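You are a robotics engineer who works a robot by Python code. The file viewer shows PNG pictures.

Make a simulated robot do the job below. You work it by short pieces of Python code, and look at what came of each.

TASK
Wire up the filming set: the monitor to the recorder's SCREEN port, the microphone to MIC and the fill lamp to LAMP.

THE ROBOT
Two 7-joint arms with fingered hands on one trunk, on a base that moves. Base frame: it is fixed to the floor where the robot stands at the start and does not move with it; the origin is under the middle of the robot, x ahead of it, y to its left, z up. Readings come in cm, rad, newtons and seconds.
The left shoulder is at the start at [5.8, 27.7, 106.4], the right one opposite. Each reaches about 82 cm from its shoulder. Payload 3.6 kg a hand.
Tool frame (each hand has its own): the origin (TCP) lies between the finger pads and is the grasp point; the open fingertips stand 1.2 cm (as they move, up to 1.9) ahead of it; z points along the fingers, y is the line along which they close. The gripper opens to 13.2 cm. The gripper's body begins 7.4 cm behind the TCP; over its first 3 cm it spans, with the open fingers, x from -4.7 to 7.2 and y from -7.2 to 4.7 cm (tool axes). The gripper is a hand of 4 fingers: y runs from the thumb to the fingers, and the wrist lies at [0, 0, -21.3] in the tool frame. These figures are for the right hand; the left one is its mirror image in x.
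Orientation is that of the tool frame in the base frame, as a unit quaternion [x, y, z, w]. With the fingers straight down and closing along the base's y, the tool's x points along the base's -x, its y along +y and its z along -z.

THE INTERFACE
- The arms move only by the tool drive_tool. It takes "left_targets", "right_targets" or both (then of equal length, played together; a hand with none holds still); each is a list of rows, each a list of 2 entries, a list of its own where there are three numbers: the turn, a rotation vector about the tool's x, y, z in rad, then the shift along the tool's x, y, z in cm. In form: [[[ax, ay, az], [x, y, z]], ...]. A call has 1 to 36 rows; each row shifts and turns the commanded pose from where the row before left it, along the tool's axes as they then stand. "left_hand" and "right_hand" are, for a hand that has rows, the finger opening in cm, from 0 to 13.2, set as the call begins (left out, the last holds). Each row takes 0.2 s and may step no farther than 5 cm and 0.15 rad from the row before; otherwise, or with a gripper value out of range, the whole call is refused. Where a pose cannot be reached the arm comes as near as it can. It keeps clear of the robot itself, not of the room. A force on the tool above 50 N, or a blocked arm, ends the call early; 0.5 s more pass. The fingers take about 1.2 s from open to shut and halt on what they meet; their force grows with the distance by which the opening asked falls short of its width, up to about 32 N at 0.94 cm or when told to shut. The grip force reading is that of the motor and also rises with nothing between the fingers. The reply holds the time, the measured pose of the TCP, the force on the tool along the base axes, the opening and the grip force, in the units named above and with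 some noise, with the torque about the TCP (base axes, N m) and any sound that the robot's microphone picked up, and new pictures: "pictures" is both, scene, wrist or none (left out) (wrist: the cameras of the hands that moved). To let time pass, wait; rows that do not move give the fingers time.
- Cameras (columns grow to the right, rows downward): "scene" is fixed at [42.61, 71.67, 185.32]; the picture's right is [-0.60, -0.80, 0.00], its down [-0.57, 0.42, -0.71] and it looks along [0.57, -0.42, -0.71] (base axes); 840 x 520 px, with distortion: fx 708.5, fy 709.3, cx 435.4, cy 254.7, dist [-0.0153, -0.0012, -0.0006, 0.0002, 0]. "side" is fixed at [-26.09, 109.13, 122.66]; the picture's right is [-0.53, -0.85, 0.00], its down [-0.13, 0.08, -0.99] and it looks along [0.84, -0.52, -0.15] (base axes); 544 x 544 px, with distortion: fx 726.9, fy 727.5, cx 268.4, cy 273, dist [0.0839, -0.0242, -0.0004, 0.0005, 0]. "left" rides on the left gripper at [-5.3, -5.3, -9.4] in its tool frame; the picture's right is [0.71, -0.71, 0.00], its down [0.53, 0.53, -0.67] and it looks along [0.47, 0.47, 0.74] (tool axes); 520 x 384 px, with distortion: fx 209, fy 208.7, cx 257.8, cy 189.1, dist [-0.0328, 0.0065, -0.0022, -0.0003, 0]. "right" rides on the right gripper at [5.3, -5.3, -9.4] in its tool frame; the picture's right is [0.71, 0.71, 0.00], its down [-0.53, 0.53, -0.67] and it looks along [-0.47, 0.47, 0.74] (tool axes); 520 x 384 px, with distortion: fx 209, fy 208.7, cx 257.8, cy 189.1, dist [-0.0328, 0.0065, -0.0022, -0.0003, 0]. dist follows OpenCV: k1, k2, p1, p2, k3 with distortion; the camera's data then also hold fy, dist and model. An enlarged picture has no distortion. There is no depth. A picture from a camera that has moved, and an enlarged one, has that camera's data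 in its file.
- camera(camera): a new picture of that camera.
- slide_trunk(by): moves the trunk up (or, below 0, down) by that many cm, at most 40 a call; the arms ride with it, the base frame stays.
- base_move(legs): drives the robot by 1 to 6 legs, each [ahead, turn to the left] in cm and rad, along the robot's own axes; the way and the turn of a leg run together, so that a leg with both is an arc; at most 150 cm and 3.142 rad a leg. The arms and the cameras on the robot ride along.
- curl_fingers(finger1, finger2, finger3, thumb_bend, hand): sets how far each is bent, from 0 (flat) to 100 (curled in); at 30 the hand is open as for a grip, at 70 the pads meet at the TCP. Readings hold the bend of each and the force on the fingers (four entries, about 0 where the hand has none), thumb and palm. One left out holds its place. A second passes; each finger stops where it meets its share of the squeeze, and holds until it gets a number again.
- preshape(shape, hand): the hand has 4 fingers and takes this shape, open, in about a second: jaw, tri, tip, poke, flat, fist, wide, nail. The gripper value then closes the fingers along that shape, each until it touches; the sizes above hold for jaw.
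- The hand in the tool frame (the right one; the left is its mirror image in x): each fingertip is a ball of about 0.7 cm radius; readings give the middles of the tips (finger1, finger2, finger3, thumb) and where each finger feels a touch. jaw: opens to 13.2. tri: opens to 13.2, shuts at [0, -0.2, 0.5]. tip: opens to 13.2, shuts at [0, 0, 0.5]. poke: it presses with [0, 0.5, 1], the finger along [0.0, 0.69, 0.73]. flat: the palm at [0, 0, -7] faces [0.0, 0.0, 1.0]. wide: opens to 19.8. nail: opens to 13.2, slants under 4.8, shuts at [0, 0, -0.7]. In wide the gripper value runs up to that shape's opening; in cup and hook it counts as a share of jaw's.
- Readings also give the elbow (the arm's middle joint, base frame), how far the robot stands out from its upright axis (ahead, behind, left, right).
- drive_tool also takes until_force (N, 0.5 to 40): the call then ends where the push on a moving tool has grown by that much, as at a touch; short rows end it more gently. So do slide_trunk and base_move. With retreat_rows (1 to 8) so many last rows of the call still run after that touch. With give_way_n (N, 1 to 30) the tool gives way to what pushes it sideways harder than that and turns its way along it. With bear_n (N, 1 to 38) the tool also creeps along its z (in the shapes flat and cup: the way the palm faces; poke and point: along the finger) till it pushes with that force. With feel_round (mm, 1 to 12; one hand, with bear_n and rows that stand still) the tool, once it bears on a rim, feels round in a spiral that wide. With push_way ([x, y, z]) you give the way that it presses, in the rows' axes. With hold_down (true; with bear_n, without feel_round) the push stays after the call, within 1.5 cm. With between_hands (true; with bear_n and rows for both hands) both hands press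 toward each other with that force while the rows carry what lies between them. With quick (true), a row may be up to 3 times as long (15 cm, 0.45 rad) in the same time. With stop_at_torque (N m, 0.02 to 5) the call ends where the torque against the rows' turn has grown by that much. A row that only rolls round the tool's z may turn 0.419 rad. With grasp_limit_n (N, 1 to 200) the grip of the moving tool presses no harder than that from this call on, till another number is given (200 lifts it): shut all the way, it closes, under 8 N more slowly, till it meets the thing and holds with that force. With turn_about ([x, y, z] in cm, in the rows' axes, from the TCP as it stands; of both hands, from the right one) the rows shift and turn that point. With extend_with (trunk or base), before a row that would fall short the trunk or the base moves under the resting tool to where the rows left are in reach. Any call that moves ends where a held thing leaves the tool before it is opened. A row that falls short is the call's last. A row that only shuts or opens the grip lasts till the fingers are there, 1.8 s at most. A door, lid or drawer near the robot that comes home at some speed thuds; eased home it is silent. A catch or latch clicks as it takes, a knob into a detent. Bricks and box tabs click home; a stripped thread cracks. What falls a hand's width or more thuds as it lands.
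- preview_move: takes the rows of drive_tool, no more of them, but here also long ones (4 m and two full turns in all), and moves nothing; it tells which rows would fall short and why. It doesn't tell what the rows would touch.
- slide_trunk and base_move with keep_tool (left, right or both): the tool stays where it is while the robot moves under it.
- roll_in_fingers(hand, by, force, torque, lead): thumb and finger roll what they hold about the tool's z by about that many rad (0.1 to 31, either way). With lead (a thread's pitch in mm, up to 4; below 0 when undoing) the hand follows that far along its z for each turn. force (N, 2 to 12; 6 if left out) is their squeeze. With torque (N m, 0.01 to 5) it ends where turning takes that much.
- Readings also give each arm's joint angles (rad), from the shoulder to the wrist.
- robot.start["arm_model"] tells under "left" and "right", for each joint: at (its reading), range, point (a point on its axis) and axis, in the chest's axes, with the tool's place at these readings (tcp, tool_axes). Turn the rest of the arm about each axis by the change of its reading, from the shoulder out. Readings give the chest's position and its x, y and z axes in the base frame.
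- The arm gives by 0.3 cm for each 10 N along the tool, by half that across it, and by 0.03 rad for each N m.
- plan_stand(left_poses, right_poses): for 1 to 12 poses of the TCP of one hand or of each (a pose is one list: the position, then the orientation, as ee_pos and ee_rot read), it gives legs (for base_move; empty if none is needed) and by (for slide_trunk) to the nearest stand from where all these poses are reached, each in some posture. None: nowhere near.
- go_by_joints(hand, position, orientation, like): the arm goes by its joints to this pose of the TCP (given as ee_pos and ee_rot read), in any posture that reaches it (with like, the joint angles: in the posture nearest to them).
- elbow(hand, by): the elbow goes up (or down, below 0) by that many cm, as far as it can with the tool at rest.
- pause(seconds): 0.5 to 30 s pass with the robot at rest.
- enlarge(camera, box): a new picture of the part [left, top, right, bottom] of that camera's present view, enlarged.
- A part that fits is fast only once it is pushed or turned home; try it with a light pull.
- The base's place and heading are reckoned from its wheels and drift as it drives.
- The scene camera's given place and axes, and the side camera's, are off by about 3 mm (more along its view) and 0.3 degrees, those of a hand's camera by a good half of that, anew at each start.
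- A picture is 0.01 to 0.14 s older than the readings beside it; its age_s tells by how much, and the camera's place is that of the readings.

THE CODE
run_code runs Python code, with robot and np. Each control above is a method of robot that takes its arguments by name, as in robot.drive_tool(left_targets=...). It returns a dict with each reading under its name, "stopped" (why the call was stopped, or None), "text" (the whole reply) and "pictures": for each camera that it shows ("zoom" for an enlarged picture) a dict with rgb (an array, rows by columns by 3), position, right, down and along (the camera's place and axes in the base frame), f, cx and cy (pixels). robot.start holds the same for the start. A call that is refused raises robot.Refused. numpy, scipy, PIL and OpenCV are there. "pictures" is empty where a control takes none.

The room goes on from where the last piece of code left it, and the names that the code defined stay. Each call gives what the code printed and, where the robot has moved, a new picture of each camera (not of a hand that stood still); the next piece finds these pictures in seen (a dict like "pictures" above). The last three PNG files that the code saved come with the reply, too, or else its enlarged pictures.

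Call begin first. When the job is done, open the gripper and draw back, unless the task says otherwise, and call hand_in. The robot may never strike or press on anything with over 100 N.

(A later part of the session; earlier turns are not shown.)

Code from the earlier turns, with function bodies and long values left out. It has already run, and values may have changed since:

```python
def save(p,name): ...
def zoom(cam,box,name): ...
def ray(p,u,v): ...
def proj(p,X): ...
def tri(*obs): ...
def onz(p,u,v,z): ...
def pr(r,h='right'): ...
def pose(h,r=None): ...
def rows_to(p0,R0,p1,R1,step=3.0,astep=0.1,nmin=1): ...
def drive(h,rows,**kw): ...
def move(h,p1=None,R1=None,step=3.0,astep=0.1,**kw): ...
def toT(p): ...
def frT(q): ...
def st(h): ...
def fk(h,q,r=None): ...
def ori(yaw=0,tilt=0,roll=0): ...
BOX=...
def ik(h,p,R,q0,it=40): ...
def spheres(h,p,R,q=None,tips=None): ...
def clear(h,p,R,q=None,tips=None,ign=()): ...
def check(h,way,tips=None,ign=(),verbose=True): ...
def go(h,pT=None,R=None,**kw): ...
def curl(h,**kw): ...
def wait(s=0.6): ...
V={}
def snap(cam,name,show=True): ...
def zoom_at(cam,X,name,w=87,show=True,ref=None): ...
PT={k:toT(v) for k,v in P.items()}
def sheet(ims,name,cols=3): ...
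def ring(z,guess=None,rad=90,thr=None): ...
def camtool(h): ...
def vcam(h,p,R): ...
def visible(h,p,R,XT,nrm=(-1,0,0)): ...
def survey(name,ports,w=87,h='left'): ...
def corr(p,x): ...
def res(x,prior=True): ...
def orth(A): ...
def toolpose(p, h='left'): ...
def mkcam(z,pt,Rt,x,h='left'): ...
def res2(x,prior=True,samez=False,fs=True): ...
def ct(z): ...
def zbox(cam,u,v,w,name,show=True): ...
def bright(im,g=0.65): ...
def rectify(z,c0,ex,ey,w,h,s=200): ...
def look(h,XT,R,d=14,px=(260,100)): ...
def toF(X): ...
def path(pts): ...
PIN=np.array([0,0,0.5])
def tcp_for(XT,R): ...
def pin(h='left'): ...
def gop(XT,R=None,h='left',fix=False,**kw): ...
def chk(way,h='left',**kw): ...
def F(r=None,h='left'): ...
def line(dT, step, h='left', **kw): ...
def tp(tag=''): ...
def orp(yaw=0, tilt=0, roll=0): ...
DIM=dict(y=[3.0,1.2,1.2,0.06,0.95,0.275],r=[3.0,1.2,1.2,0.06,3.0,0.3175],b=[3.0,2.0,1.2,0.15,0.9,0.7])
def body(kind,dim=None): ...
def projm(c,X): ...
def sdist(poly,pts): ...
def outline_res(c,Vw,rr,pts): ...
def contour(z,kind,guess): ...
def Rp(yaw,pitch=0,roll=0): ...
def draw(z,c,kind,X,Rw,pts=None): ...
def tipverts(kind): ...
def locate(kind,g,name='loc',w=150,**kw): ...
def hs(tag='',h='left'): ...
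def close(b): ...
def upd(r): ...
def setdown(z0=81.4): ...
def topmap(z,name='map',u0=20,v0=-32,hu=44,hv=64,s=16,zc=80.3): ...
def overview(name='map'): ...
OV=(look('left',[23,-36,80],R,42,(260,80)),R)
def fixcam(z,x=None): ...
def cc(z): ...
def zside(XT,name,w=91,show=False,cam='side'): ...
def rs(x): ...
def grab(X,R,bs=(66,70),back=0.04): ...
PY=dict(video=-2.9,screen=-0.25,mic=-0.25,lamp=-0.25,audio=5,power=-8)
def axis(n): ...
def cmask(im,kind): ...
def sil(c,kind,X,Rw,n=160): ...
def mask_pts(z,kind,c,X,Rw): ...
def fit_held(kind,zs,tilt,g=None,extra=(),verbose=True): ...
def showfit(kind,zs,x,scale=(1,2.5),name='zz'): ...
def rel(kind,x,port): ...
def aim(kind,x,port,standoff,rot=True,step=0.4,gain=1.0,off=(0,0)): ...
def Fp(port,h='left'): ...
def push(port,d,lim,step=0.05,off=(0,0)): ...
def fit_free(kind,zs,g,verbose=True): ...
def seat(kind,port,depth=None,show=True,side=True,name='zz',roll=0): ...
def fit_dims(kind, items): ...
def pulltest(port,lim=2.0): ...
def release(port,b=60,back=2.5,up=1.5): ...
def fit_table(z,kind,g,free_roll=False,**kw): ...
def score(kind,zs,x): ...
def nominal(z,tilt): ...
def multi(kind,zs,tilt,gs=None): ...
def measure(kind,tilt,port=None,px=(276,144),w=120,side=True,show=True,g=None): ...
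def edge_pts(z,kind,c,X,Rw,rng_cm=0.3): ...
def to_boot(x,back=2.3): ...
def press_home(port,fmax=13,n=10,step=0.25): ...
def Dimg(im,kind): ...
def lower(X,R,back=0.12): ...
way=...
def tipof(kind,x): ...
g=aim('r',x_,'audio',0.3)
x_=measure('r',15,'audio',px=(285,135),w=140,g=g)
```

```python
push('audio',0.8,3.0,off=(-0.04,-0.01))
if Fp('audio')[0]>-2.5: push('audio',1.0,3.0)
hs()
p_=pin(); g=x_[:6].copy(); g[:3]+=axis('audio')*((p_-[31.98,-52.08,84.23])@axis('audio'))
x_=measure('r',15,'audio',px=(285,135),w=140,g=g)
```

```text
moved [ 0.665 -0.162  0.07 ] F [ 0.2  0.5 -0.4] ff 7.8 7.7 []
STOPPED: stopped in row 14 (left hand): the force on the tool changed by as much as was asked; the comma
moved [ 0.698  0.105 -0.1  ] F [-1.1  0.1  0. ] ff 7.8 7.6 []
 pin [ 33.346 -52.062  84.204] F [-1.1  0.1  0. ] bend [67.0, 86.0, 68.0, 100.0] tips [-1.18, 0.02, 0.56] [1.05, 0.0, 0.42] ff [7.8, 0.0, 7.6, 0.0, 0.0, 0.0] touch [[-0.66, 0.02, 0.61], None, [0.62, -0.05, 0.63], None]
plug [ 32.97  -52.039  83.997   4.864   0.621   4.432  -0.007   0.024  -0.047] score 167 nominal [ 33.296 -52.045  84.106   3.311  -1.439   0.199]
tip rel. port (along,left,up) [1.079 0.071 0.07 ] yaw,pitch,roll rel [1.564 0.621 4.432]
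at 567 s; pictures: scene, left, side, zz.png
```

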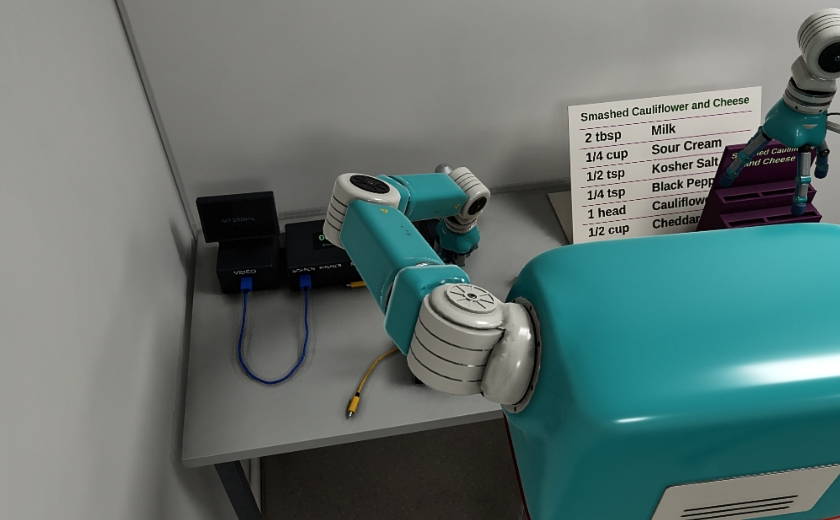

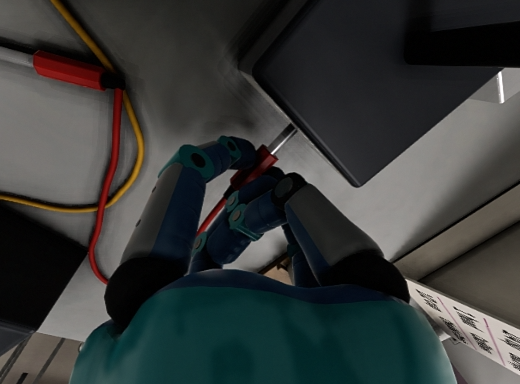

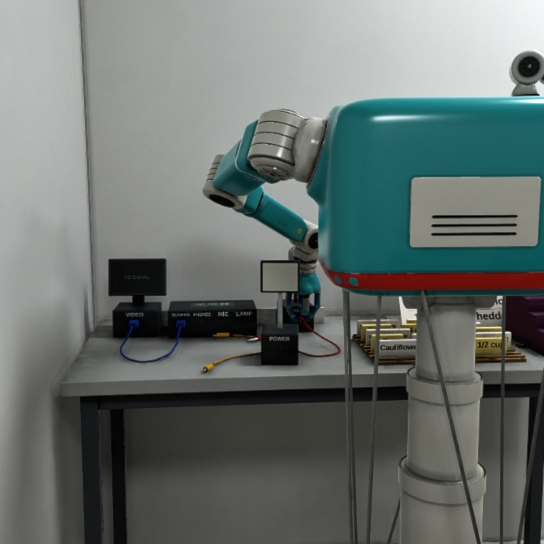

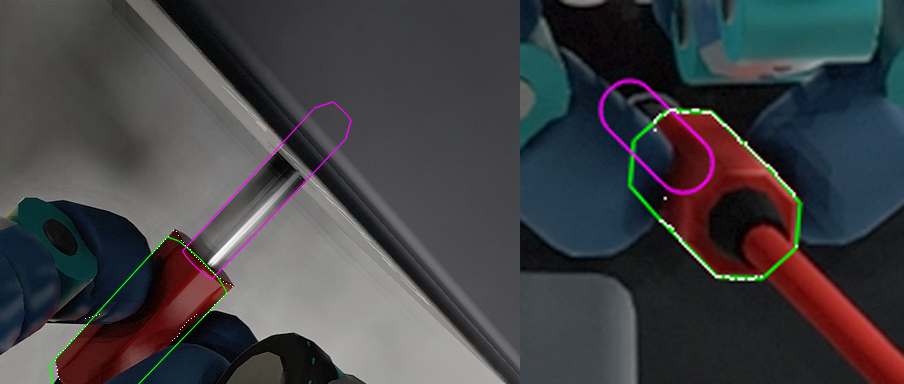

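```python
for k in range(3):
    f=Fp('audio'); push('audio',0.45,6.0,off=(np.clip(f[1]*0.03,-0.04,0.04),np.clip(f[2]*0.03,-0.04,0.04)))
    if Fp('audio')[0]<-6.5: break
hs()
p_=pin(); g=x_[:6].copy(); g[:3]+=axis('audio')*((p_-[33.346,-52.06,84.2])@axis('audio')-0.2)
x_=measure('r',15,'audio',px=(275,145),w=140,g=g)
```

```text
moved [ 0.186 -0.102  0.109] F [-2.9  0.7  0.1] ff 8.3 7.5 []
moved [ 0.475  0.115 -0.15 ] F [-3.5  0.3  0. ] ff 8.0 7.7 []
moved [ 0.208 -0.004  0.029] F [-7.8  0.7  0.3] ff 8.6 7.9 []
 pin [ 34.213 -52.003  84.193] F [-7.8  0.3  0.3] bend [67.0, 86.0, 68.0, 100.0] tips [-1.18, 0.02, 0.56] [1.05, 0.0, 0.42] ff [8.6, 0.0, 7.9, 0.1, 0.1, 0.0] touch [[-0.65, -0.01, 0.64], None, [0.6, -0.06, 0.66], None]
plug [ 33.833 -51.978  83.936   4.335   1.177   4.505  -0.008  -0.004  -0.036] score 172 nominal [ 34.19  -51.963  84.183   3.333  -1.922   0.324]
tip rel. port (along,left,up) [1.944 0.04  0.054] yaw,pitch,roll rel [1.035 1.177 4.505]
at 575 s; pictures: scene, left, side, zz.png
```

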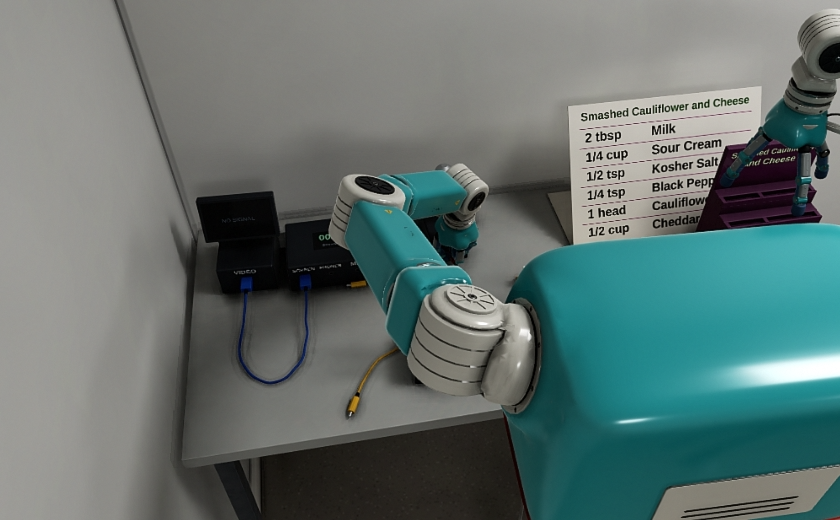

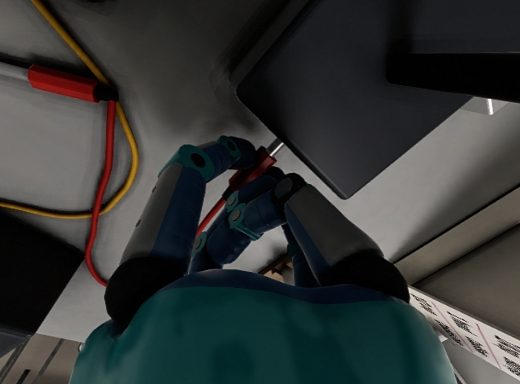

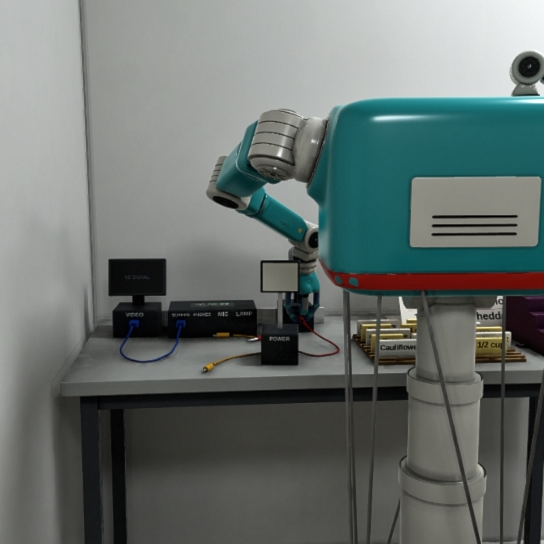

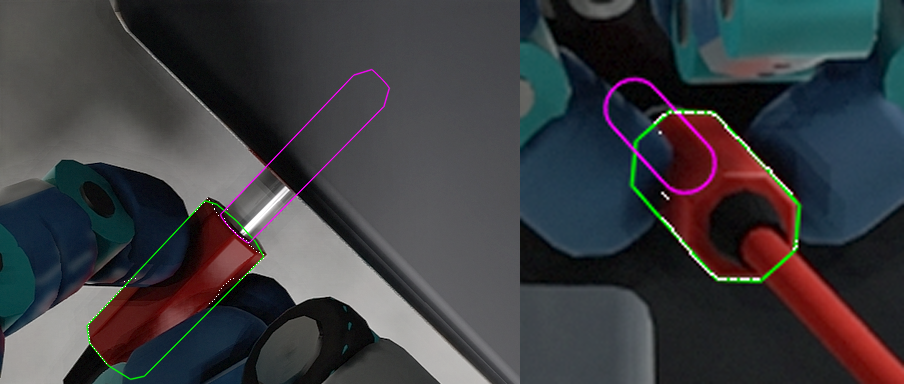

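```python
push('audio',-0.4,20)
curl('left',finger1=60,finger3=60); wait(0.5)
tgt=x_[:3]-axis('audio')*2.3; tgt[2]=83.95
gop(tgt,orp(PY['audio'],13),step=0.3); wait(0.5); hs()
x_=seat('r','audio',1.9,roll=4,name='z2')
to_boot(x_,2.25); close(67); close(72); wait(0.5); hs()
print(press_home('audio',13,10))
a=zbox('left',295,125,100,'w1z',False); sheet([bright(a['rgb'])],'zz')
```

```text
moved [-0.156  0.084  0.   ] F [-2.4  0.2  0. ] ff 8.1 7.8 []
 pin [ 31.468 -52.239  83.952] F [-0.1  0.4  0.1] bend [60.0, 87.0, 60.0, 100.0] tips [-2.33, 0.0, 0.48] [2.26, -0.02, 0.5] ff [0.0, 0.0, 0.0, 0.1, 0.1, 0.0] touch None
plug [ 33.894 -51.977  83.966   4.001   0.673   6.272   0.014   0.      0.036] [160, 117]
tip rel. port (along,left,up) [2.006 0.012 0.044] yaw,pitch,roll rel [0.701 0.673 6.272]
shift [0.192 0.15  0.038]
67 pin [ 31.612 -52.04   83.952] F [0.2 0.2 0.1] bend [67.0, 86.0, 67.0, 100.0] tips [-1.14, -0.01, 0.52] [1.18, 0.02, 0.47] ff [0.1, 0.0, 0.0, 0.1, 0.1, 0.1] touch None
72 pin [ 31.581 -52.045  83.962] F [-0.4 -0.2  0.4] bend [69.0, 86.0, 69.0, 100.0] tips [-0.67, 0.01, 0.51] [0.85, 0.02, 0.59] ff [7.4, 0.1, 8.0, 0.0, 0.0, 0.0] touch [[-0.27, 0.04, 0.57], None, [0.42, 0.01, 0.57], None]
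 pin [ 31.581 -52.045  83.972] F [-0.9 -0.3  0.6] bend [69.0, 86.0, 69.0, 100.0] tips [-0.67, 0.01, 0.51] [0.85, 0.02, 0.59] ff [7.4, 0.0, 8.1, 0.0, 0.1, 0.1] touch [[-0.26, 0.0, 0.61], None, [0.44, -0.03, 0.57], None]
0 pin [ 31.749 -52.174  84.152] F [-6.2 -0.1  0.4] ff 8.3 8.6 tips [-0.67, 0.01, 0.51] [0.85, 0.02, 0.59]
1 pin [ 31.706 -52.094  83.952] F [-8.   0.1  0.8] ff 9.7 9.9 tips [-0.67, 0.01, 0.51] [0.85, 0.02, 0.59]
2 pin [ 31.778 -52.123  83.962] F [-11.5  -0.1   0.9] ff 10.3 10.6 tips [-0.67, 0.01, 0.51] [0.85, 0.02, 0.59]
3 pin [ 32.267 -51.869  84.012] F [-8.1 -0.1  0. ] ff 10.6 10.9 tips [-0.63, 0.03, 0.43] [0.8, 0.05, 0.53]
4 pin [ 32.342 -51.841  83.952] F [-9.2 -0.4  0.1] ff 10.7 11.1 tips [-0.63, 0.03, 0.43] [0.8, 0.05, 0.53]
5 pin [ 32.529 -52.048  83.992] F [-9.4 -0.2  0.1] ff 10.8 10.9 tips [-0.63, 0.03, 0.43] [0.8, 0.05, 0.53]
['heard: snap']
6 pin [ 32.813 -51.922  83.952] F [-9.1 -0.1 -0.1] ff 10.8 11.0 tips [-0.63, 0.03, 0.43] [0.8, 0.05, 0.53]
7 pin [ 33.035 -51.942  83.932] F [-11.8  -0.2  -0.1] ff 11.3 11.6 tips [-0.63, 0.03, 0.43] [0.8, 0.05, 0.53]
8 pin [ 33.071 -52.035  84.052] F [-15.    1.1   1.8] ff 15.0 13.6 tips [-0.67, 0.07, 0.71] [0.8, 0.05, 0.53]
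True
at 603 s; pictures: scene, left, side, z2.png, zz.png
```

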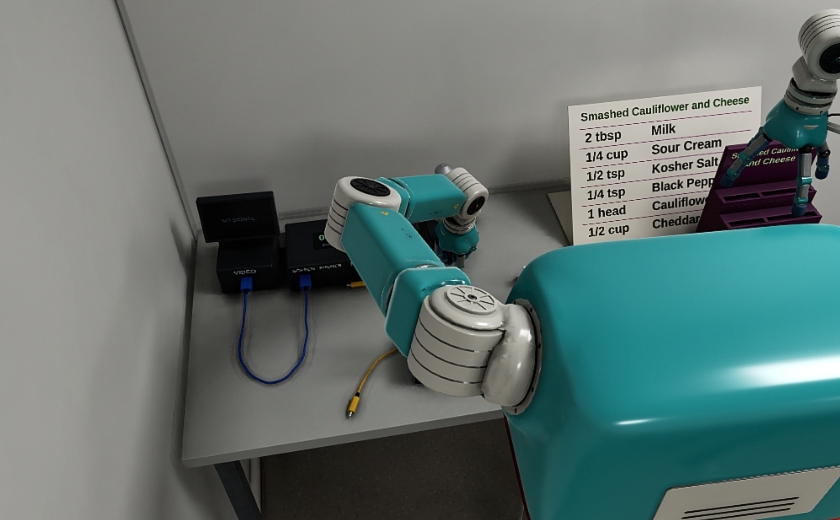

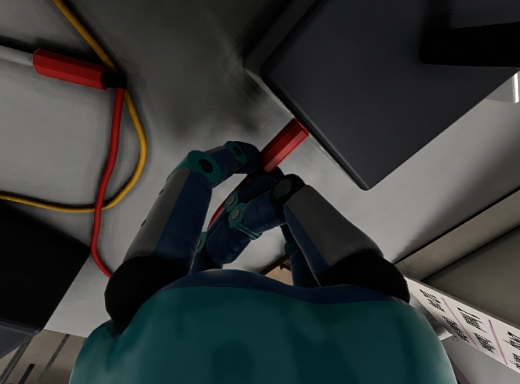

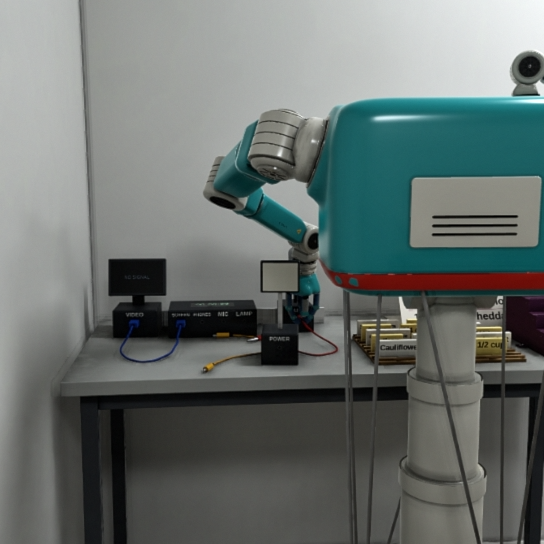

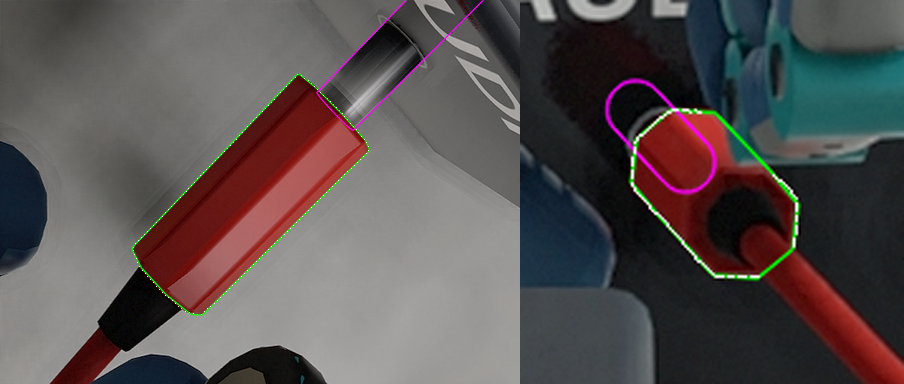

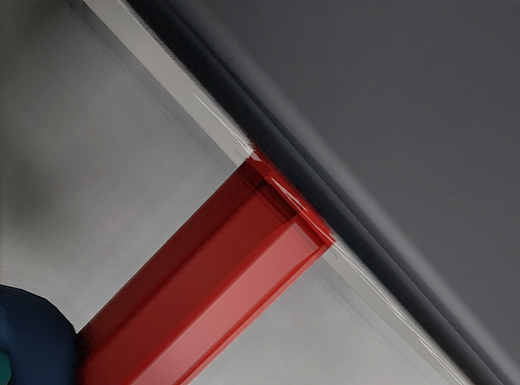

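```python
pulltest('audio'); push('audio',0.5,6.0); push('audio',-0.25,20)
release('audio',back=1.5,up=1.0)
x_=seat('r','audio',roll=4,name='z2')
way=[([30,-52,89],orp(5,10)),([28.5,-46,89],orp(60,10)),([29,-44.5,87],orp(110,12))]
chk(way)
```

```text
pull [ 2.2 -0.7  0.1] steps 6
STOPPED: stopped in row 10 (left hand): the force on the tool changed by as much as was asked; the comma
moved [ 0.111 -0.101  0.02 ] F [-3.   0.7  0.5] ff 10.8 10.2 []
moved [-0.188 -0.02  -0.03 ] F [2.9 0.1 1.1] ff 9.6 9.4 []
plug [ 34.989 -51.883  83.947   3.698   1.039   9.755  -0.016  -0.012  -0.088] [147, 147]
tip rel. port (along,left,up) [3.105 0.018 0.053] yaw,pitch,roll rel [0.398 1.039 9.755]
[ 29.914 -52.008  89.492] clear (4.7, 'cam', 'mic') ikerr 0.0 elbow [ 10.702 -30.864 122.117] q [ 1.336  0.729 -1.602  1.45  -1.791  1.092  1.219]
[ 28.457 -46.075  89.492] clear (5.5, 'tip2', 'micb') ikerr 0.0 elbow [  9.839 -28.695 122.   ] q [ 1.302  0.797 -1.576  1.465 -1.785  1.248  2.103]
[ 29.036 -44.598  87.489] clear (2.7, 'mid2', 'rec') ikerr 0.0 elbow [ 10.411 -31.277 119.59 ] q [ 1.258  0.69  -1.532  1.2   -1.682  1.366  2.769]
at 620 s; pictures: scene, left, side, z2.png
```

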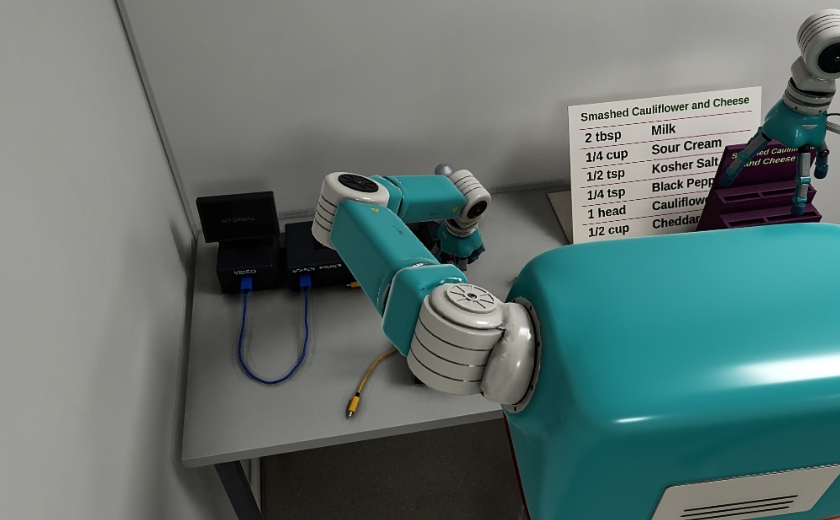

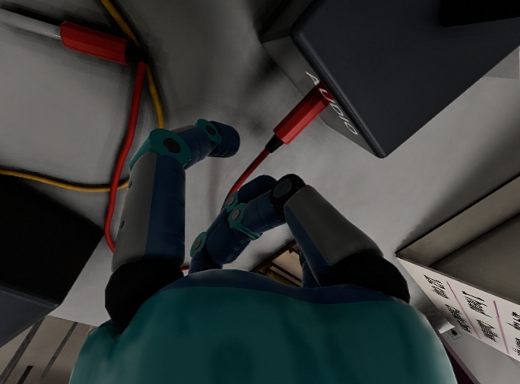

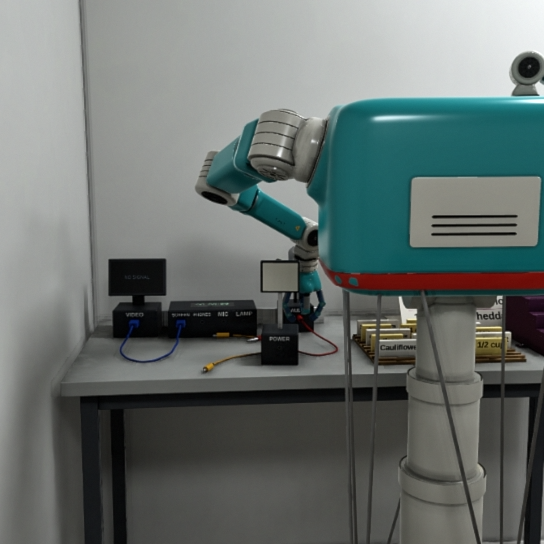

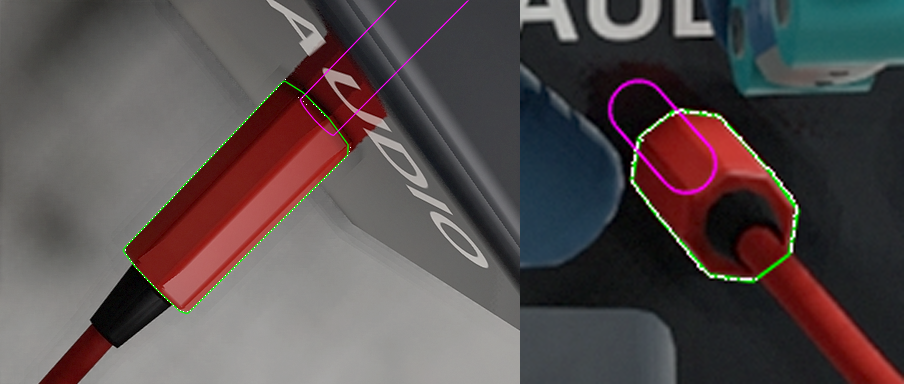

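```python
BOX['rplug1']=([32,-52.6,83.3],[36.4,-51.2,84.7])
p=snap('left','w1',False); a=toT(onz(cc(p),62,33,80.7)); b=toT(onz(cc(p),130,52,80.7)); print(a,b)
g0=np.r_[(a+b)[:2]/2,np.degrees(np.arctan2(a[1]-b[1],a[0]-b[0]))]; print(g0)
gop(*way[0],step=1.5); gop([28.5,-46,89],orp(60,10),step=1.5); gop([g0[0]+0.7,g0[1]-2,87],orp(g0[2]-10,12),step=1.5); wait(0.5); st('left')
g,im=locate('r',g0,free_roll=True)
tm=topmap(V['loc_f'],'map',u0=27,v0=-42,hu=24,hv=30,s=22)
sheet([im],'zz')
for t in (12,15): print(chk([([g[0],g[1],83],orp(g[2],t)),([g[0],g[1],80.95],orp(g[2],t))],ign=('table',)))
```

```text
[ 28.752 -40.459  80.7  ] [ 30.474 -43.232  80.7  ]
[ 29.613 -41.845 121.844]
left T [ 30.364 -44.013  87.39 ] elbow [ 10.564 -31.728 119.43 ] F [ 0.181 -0.131  0.8  ] q [ 1.246  0.663 -1.506  1.105 -1.677  1.372  2.726]
plug [ 29.449 -41.848 121.114 -14.273] res 0.45
[ 29.503 -41.937  83.489] clear (-0.7, 'kn2', 'rec') ikerr 0.0 elbow [  9.722 -31.841 116.906] q [ 1.173  0.644 -1.512  1.018 -1.68   1.32   2.813]
[ 29.503 -41.937  81.439] clear (-0.7, 'kn2', 'rec') ikerr 0.0 elbow [  9.578 -32.803 115.606] q [ 1.146  0.601 -1.518  0.946 -1.688  1.288  2.785]
-0.7
[ 29.516 -41.959  83.483] clear (-0.8, 'kn2', 'rec') ikerr 0.0 elbow [ 10.071 -33.223 116.716] q [ 1.186  0.599 -1.529  0.957 -1.679  1.362  2.8  ]
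[ 29.516 -41.959  81.433] clear (-0.8, 'kn2', 'rec') ikerr 0.0 elbow [  9.884 -34.274 115.387] q [ 1.158  0.554 -1.535  0.879 -1.686  1.331  2.77 ]
-0.8
at 627 s; pictures: scene, left, side, map.png, zz.png
```

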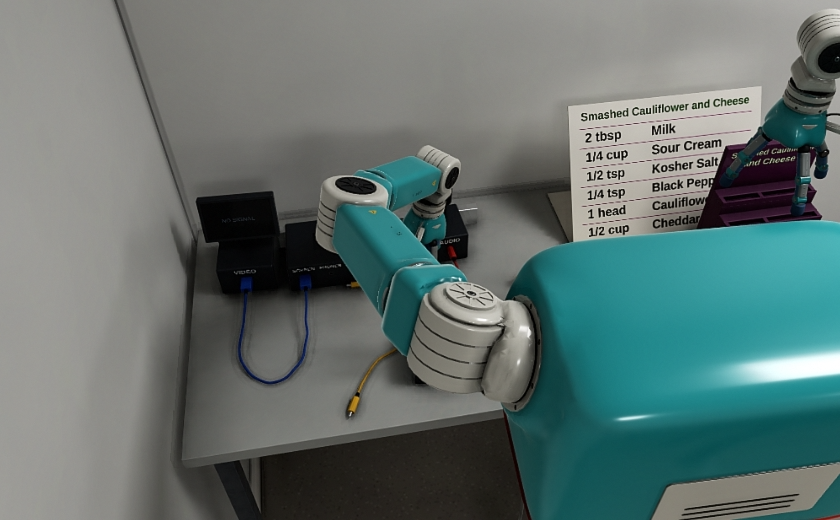

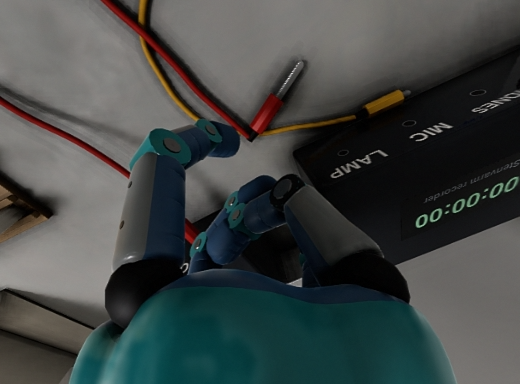

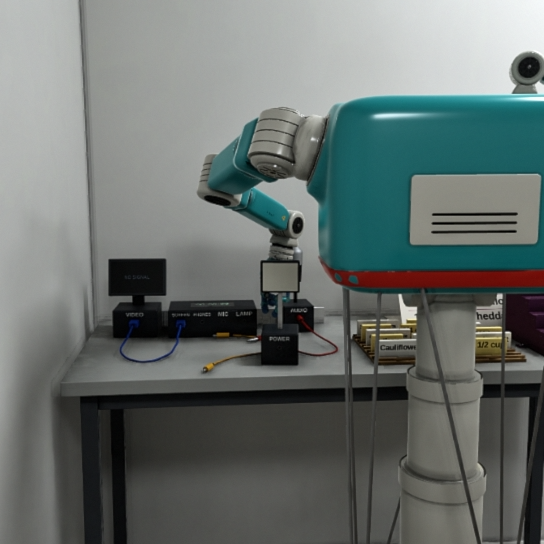

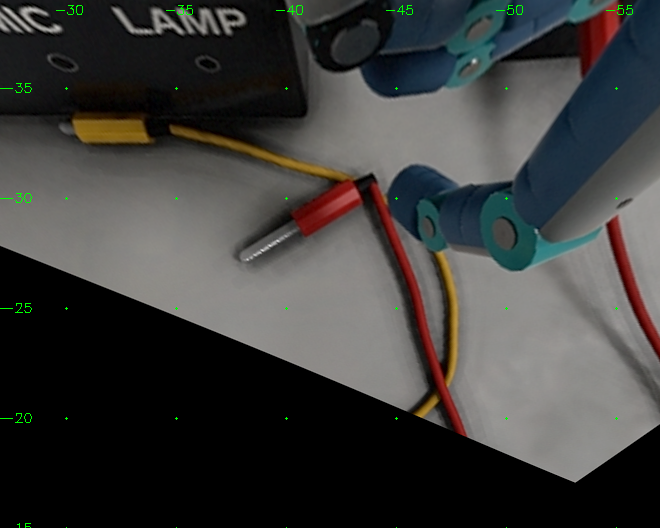

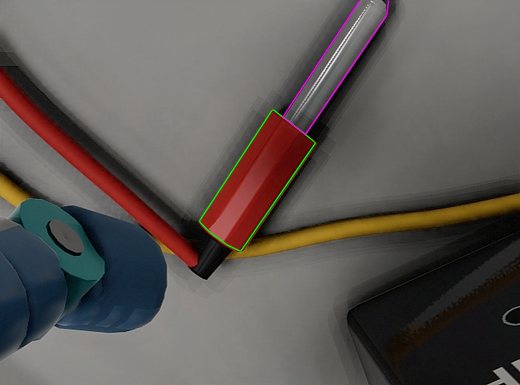

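```python
curl('left',finger1=63,finger3=63)
G=np.r_[g[:2],0]+Rp(g[2]).apply([0.85,0,0]); R=orp(g[2],12)
chk([([G[0],G[1],81],R)],ign=('table',))
gop([G[0],G[1],86],R,step=1.0); r=gop([G[0],G[1],82],R,step=0.3,until_force=2.0); wait(0.5); hs()
z=zbox('left',290,165,200,'w1z'); 
```

```text
[ 29.064 -41.209  81.489] clear (-0.6, 'kn2', 'rec') ikerr 0.0 elbow [  9.365 -31.845 115.803] q [ 1.14   0.632 -1.52   0.989 -1.692  1.284  2.797]
STOPPED: stopped in row 10 (left hand): the force on the tool changed by as much as was asked; the comma
move err 1.84 0.007
 pin [ 28.863 -41.16   83.811] F [-0.2  0.2  0.4] bend [63.0, 86.0, 63.0, 100.0] tips [-1.81, 0.0, 0.51] [1.75, 0.0, 0.48] ff [0.0, 0.1, 0.5, 0.0, 0.0, 0.0] touch [None, None, [4.93, 0.41, -2.94], None]
at 632 s; pictures: scene, left, side, w1z.png
```

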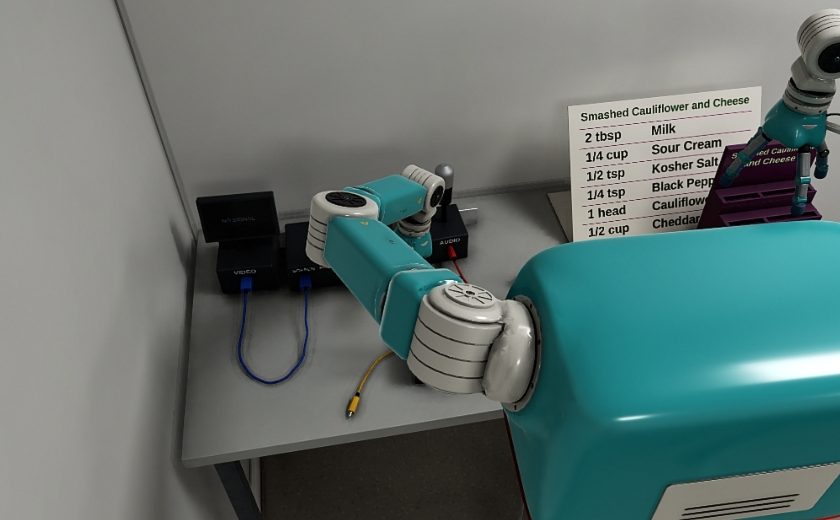

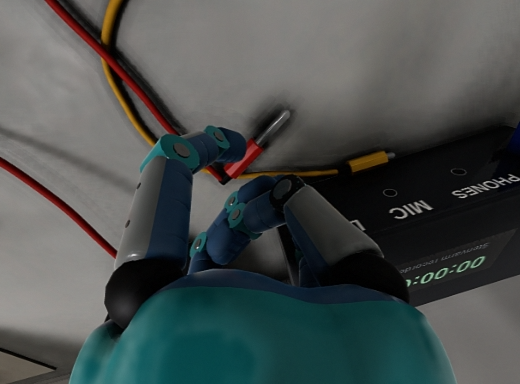

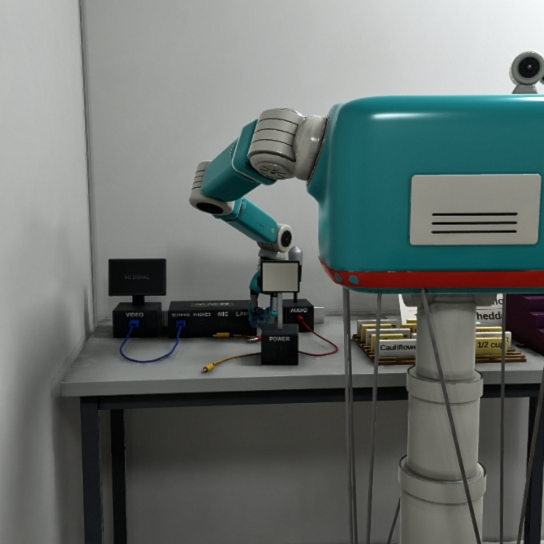

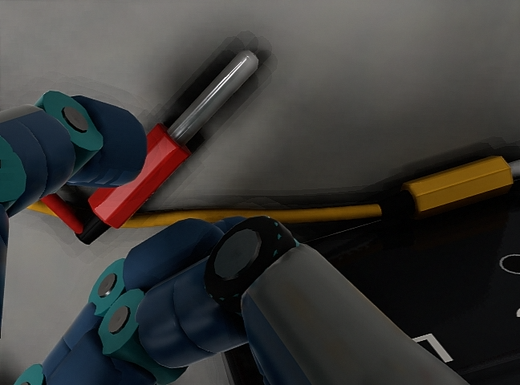

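```python
line([-0.2,0,3],0.5)
G=np.r_[g[:2],0]+Rp(g[2]).apply([1.0,0,0]); R=orp(128.5,0)
chk([([G[0],G[1],87],R),([G[0],G[1],81],R)],ign=('table',))
print(robot.preview_move(left_targets=rows_to(*pose('left'),frT(tcp_for([G[0],G[1],87],R)),R))['text'])
gop([G[0],G[1],86.5],R,step=1.0); st('left'); r=gop([G[0],G[1],81.6],R,step=0.25,until_force=2.0); wait(0.5); hs()
z=zbox('left',290,165,200,'w1z'); 
```

```text
[ 28.932 -40.992  87.5  ] clear (2.1, 'mid2', 'rec') ikerr 0.0 elbow [  7.319 -25.015 119.559] q [ 1.144  0.889 -1.422  1.335 -1.664  1.197  2.987]
[ 28.932 -40.992  81.5  ] clear (0.7, 'kn2', 'rec') ikerr 0.0 elbow [  7.361 -26.949 116.051] q [ 1.067  0.787 -1.447  1.183 -1.697  1.105  2.932]
every row is in reach
left fingertips at the last pose, as now bent (base frame): [[118.8, 18.2, 87.0], [120.4, 19.1, 89.6], [122.3, 18.9, 87.0], [121.0, 16.2, 91.3]]
left T [ 29.006 -41.079  86.88 ] elbow [  7.308 -25.171 119.26 ] F [-0.49  -0.142 -0.5  ] q [ 1.136  0.883 -1.421  1.33  -1.667  1.19   2.988]
 pin [ 28.843 -41.073  81.62 ] F [-0.3 -0.3  0.1] bend [63.0, 86.0, 63.0, 100.0] tips [-1.81, 0.0, 0.51] [1.75, 0.0, 0.48] ff [0.0, 0.0, 0.0, 0.0, 0.0, 0.0] touch None
at 640 s; pictures: scene, left, side, w1z.png
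```

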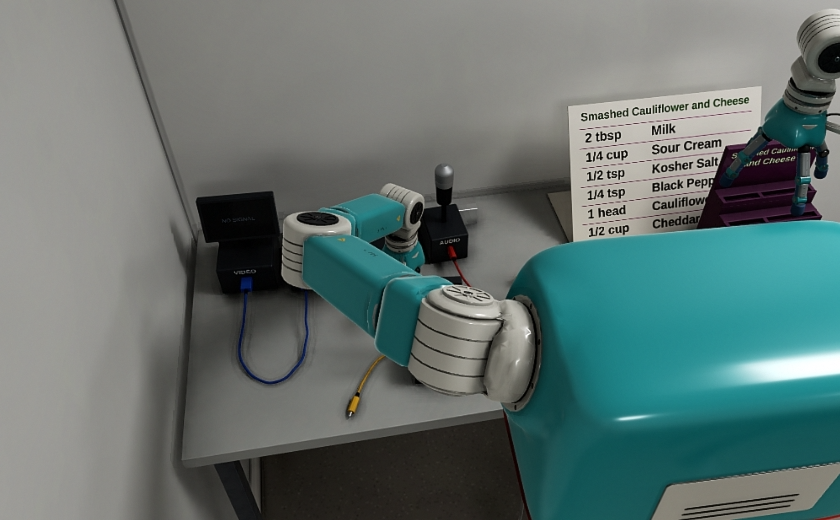

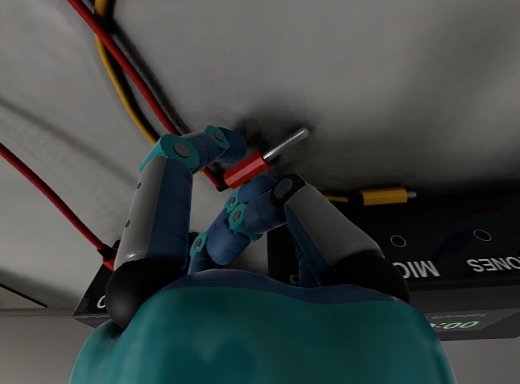

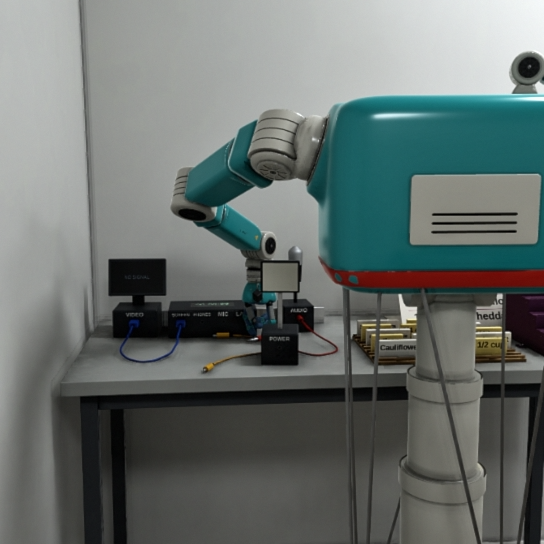

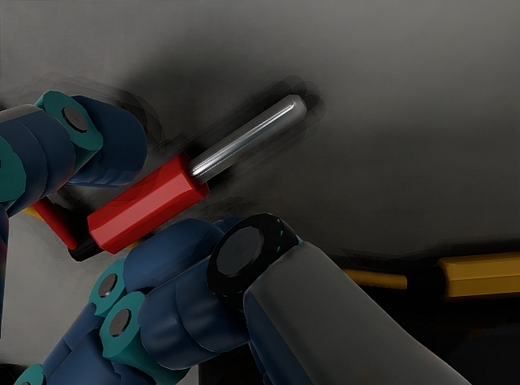

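```python
import inspect
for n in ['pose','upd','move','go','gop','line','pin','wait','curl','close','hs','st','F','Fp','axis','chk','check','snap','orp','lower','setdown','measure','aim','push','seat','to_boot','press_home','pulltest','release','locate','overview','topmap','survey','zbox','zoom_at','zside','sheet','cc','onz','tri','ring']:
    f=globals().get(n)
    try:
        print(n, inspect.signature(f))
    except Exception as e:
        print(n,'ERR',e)
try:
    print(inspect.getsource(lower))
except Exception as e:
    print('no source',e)
print(BOX)
print(PT,PY)
st()
```

```text
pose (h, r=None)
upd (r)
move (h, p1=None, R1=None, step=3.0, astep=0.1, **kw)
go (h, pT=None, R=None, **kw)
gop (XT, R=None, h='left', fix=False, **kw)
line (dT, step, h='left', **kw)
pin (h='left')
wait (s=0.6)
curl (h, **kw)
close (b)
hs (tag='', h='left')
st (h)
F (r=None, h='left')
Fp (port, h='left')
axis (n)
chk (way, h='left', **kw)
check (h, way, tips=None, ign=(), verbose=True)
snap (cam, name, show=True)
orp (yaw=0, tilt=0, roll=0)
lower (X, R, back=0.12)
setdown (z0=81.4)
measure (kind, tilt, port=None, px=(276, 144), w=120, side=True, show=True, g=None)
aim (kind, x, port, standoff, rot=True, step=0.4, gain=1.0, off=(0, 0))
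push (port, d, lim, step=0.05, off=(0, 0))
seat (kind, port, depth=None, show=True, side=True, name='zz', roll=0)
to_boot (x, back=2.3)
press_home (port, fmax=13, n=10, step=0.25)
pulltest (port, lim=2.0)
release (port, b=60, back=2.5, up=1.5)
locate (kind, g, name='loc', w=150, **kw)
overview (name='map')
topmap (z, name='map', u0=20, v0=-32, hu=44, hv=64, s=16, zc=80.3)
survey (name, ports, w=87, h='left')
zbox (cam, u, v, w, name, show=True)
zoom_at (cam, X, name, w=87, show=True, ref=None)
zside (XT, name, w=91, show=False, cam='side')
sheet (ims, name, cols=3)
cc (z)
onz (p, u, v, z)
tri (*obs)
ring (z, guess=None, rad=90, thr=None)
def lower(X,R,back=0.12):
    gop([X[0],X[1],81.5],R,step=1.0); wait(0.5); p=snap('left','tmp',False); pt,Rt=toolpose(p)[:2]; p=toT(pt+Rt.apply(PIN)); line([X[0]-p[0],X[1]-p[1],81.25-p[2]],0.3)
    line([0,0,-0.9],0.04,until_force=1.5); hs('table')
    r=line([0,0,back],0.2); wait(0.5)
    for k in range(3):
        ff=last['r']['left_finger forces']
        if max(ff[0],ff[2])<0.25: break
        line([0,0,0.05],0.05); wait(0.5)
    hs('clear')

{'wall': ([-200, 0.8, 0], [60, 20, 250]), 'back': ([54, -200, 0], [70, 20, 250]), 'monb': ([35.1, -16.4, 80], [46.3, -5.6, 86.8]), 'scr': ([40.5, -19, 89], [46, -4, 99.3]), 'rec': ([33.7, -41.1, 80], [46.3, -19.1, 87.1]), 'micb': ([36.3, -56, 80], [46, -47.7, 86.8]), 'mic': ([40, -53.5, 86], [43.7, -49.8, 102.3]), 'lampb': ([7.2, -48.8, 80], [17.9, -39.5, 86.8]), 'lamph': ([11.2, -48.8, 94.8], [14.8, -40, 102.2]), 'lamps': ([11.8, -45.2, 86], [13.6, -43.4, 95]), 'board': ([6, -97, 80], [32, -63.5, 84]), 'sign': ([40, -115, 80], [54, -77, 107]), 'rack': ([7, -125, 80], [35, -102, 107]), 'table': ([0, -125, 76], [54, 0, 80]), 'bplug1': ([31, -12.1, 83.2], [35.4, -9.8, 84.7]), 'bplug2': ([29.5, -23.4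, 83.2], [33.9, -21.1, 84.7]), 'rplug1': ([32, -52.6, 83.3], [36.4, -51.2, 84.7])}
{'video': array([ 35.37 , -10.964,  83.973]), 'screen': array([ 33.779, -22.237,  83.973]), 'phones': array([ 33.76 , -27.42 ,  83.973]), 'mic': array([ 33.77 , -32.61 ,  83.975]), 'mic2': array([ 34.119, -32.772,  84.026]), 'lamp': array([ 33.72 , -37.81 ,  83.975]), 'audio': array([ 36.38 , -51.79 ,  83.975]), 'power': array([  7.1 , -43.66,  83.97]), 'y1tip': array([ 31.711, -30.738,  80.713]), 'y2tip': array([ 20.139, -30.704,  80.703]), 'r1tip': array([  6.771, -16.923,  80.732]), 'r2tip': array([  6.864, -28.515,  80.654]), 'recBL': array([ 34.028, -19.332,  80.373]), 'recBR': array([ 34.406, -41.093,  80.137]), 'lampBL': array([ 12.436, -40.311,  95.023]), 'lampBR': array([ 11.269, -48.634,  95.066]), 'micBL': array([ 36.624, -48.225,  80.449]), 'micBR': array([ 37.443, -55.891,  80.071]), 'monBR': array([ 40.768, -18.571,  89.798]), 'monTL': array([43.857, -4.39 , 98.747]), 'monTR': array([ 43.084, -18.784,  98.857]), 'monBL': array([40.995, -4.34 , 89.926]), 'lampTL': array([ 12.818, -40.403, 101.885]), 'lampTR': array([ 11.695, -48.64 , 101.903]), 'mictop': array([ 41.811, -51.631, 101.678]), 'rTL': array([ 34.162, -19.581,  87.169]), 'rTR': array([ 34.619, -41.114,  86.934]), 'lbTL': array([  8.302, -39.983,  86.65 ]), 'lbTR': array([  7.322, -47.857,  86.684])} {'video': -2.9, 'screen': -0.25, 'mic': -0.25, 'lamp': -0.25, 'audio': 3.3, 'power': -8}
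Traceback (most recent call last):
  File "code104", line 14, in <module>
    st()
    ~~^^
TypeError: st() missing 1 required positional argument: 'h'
at 640 s; pictures: none, as the robot has not moved
```

```python
p=snap('left','now')
z1=zbox('left',270,170,200,'a',False); z2=zside(pin(),'b',w=120); z3=zside(pin(),'c',w=160,cam='scene')
sheet([z1['rgb'],z2['rgb'],z3['rgb']],'zz')
hs('now'); print(PIN,OV)
```

```text
now pin [ 28.843 -41.073  81.62 ] F [-0.3 -0.3  0.1] bend [63.0, 86.0, 63.0, 100.0] tips [-1.81, 0.0, 0.51] [1.75, 0.0, 0.48] ff [0.0, 0.0, 0.0, 0.0, 0.0, 0.0] touch None
[0.  0.  0.5] (array([ 13.851, -35.558, 110.215]), Rotation.from_matrix(array([[-0.908, -0.255,  0.332],
                            [-0.324,  0.93 , -0.173],
                            [-0.265, -0.265, -0.927]])))
at 640 s; pictures: now.png
```

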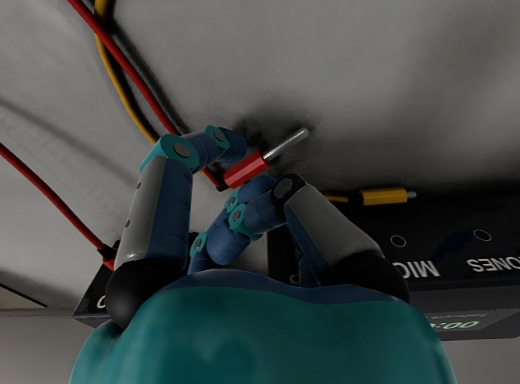

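```python
line([0,0,-0.3],0.1); wait(0.5); hs('pre')
line([0,0,-0.9],0.04,until_force=1.5); hs('table')
line([0,0,0.1],0.1); wait(0.5); hs('back')
z1=zbox('left',260,160,160,'a',False); z2=zside(pin(),'b',w=120)
sheet([z1['rgb'],z2['rgb']],'zz')
```

```text
pre pin [ 28.73  -40.986  81.6  ] F [-0.   0.   0.3] bend [63.0, 86.0, 63.0, 100.0] tips [-1.81, 0.0, 0.51] [1.75, 0.0, 0.48] ff [0.0, 0.0, 0.1, 0.0, 0.1, 0.1] touch None
STOPPED: stopped in row 18 (left hand): the force on the tool changed by as much as was asked; the comma
table pin [ 28.703 -41.022  80.74 ] F [ 0.6 -0.8  2.8] bend [63.0, 86.0, 63.0, 100.0] tips [-1.81, 0.0, 0.51] [1.75, 0.0, 0.48] ff [0.0, 0.0, 2.3, 0.0, 0.0, 0.0] touch [None, None, [1.71, -0.02, 1.31], None]
back pin [ 28.676 -40.991  80.77 ] F [-0.3 -0.4  0.5] bend [63.0, 86.0, 62.0, 100.0] tips [-1.81, 0.0, 0.51] [1.92, -0.06, 0.53] ff [0.1, 0.1, 0.4, 0.0, 0.0, 0.0] touch [None, None, [1.85, -0.03, 1.29], None]
at 646 s; pictures: scene, left, side, zz.png
```

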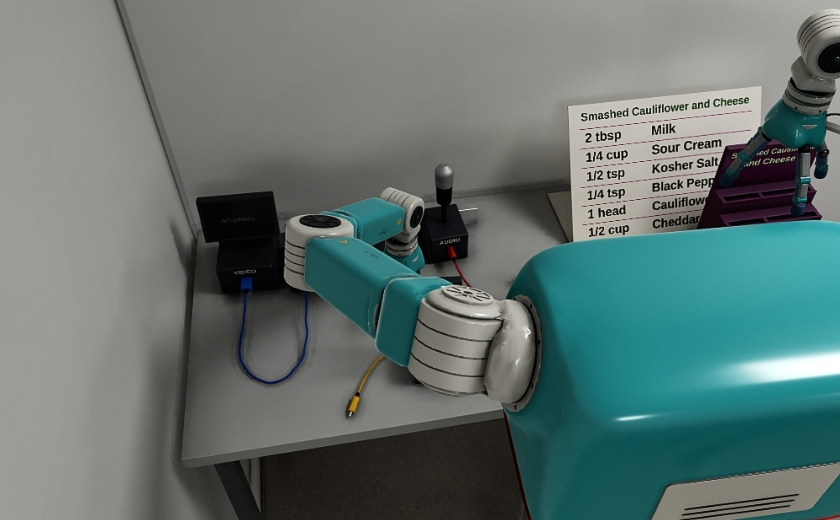

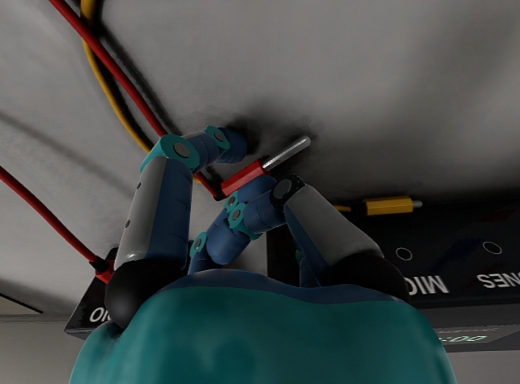

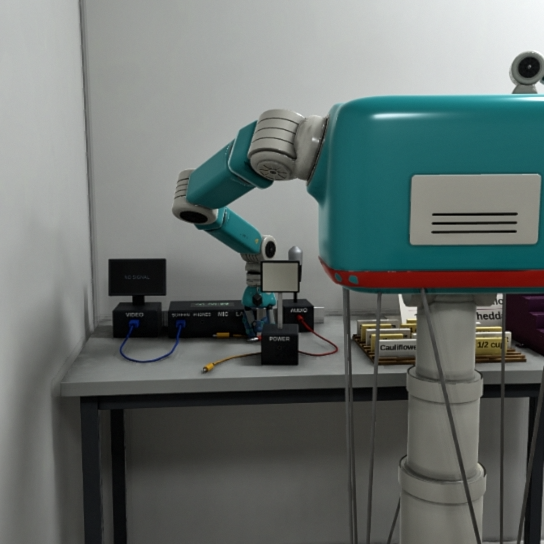

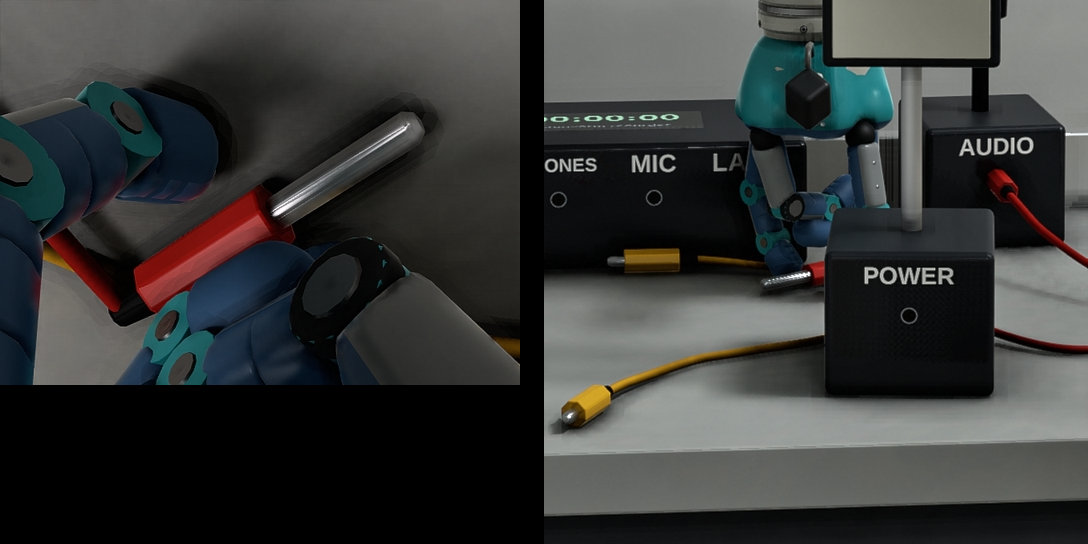

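```python
line([0,0,0.05],0.05); wait(0.5); hs('back')
close(65); close(67); close(68); close(73); wait(0.5); hs('held')
z1=zbox('left',260,160,160,'a',False); z2=zside(pin(),'b',w=80)
sheet([z1['rgb'],z2['rgb']],'zz')
```

```text
back pin [ 28.721 -41.035  80.85 ] F [-0.2 -0.1  0.1] bend [63.0, 86.0, 63.0, 100.0] tips [-1.81, 0.0, 0.51] [1.87, 0.08, 0.47] ff [0.0, 0.0, 0.0, 0.0, 0.0, 0.0] touch None
65 pin [ 28.717 -41.026  80.85 ] F [0.1 0.2 0.3] bend [65.0, 86.0, 65.0, 100.0] tips [-1.55, 0.07, 0.49] [1.52, -0.02, 0.47] ff [0.0, 0.0, 0.1, 0.0, 0.0, 0.1] touch None
67 pin [ 28.973 -40.848  81.06 ] F [-0.   0.2  0.4] bend [66.0, 86.0, 66.0, 100.0] tips [-1.34, 0.04, 0.56] [1.09, 0.06, 0.71] ff [0.7, 0.0, 2.2, 0.1, 0.0, 0.1] touch [[-0.7, 0.17, 0.58], None, [0.72, 0.02, 1.01], None]
68 pin [ 28.795 -40.895  80.85 ] F [-0.1  0.1  1.3] bend [66.0, 86.0, 68.0, 100.0] tips [-1.34, 0.04, 0.56] [1.01, 0.03, 0.5] ff [3.0, 0.1, 2.2, 0.0, 0.1, 0.1] touch [[-1.07, 0.05, 0.97], None, [0.47, -0.02, 0.57], None]
73 pin [ 28.927 -41.041  80.97 ] F [0.1 0.3 3.5] bend [65.0, 86.0, 71.0, 100.0] tips [-1.37, 0.02, 0.7] [0.56, 0.01, 0.39] ff [14.1, 0.1, 9.6, 0.0, 0.0, 0.0] touch [[-1.14, -0.03, 0.87], None, [0.25, -0.01, 0.5], None]
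held pin [ 28.945 -41.031  80.97 ] F [0.4 0.6 3.6] bend [64.0, 86.0, 71.0, 100.0] tips [-1.37, 0.02, 0.7] [0.54, 0.02, 0.26] ff [14.3, 0.1, 9.9, 0.1, 0.0, 0.0] touch [[-1.09, -0.03, 0.85], None, [0.23, -0.03, 0.48], None]
at 653 s; pictures: scene, side, zz.png
```

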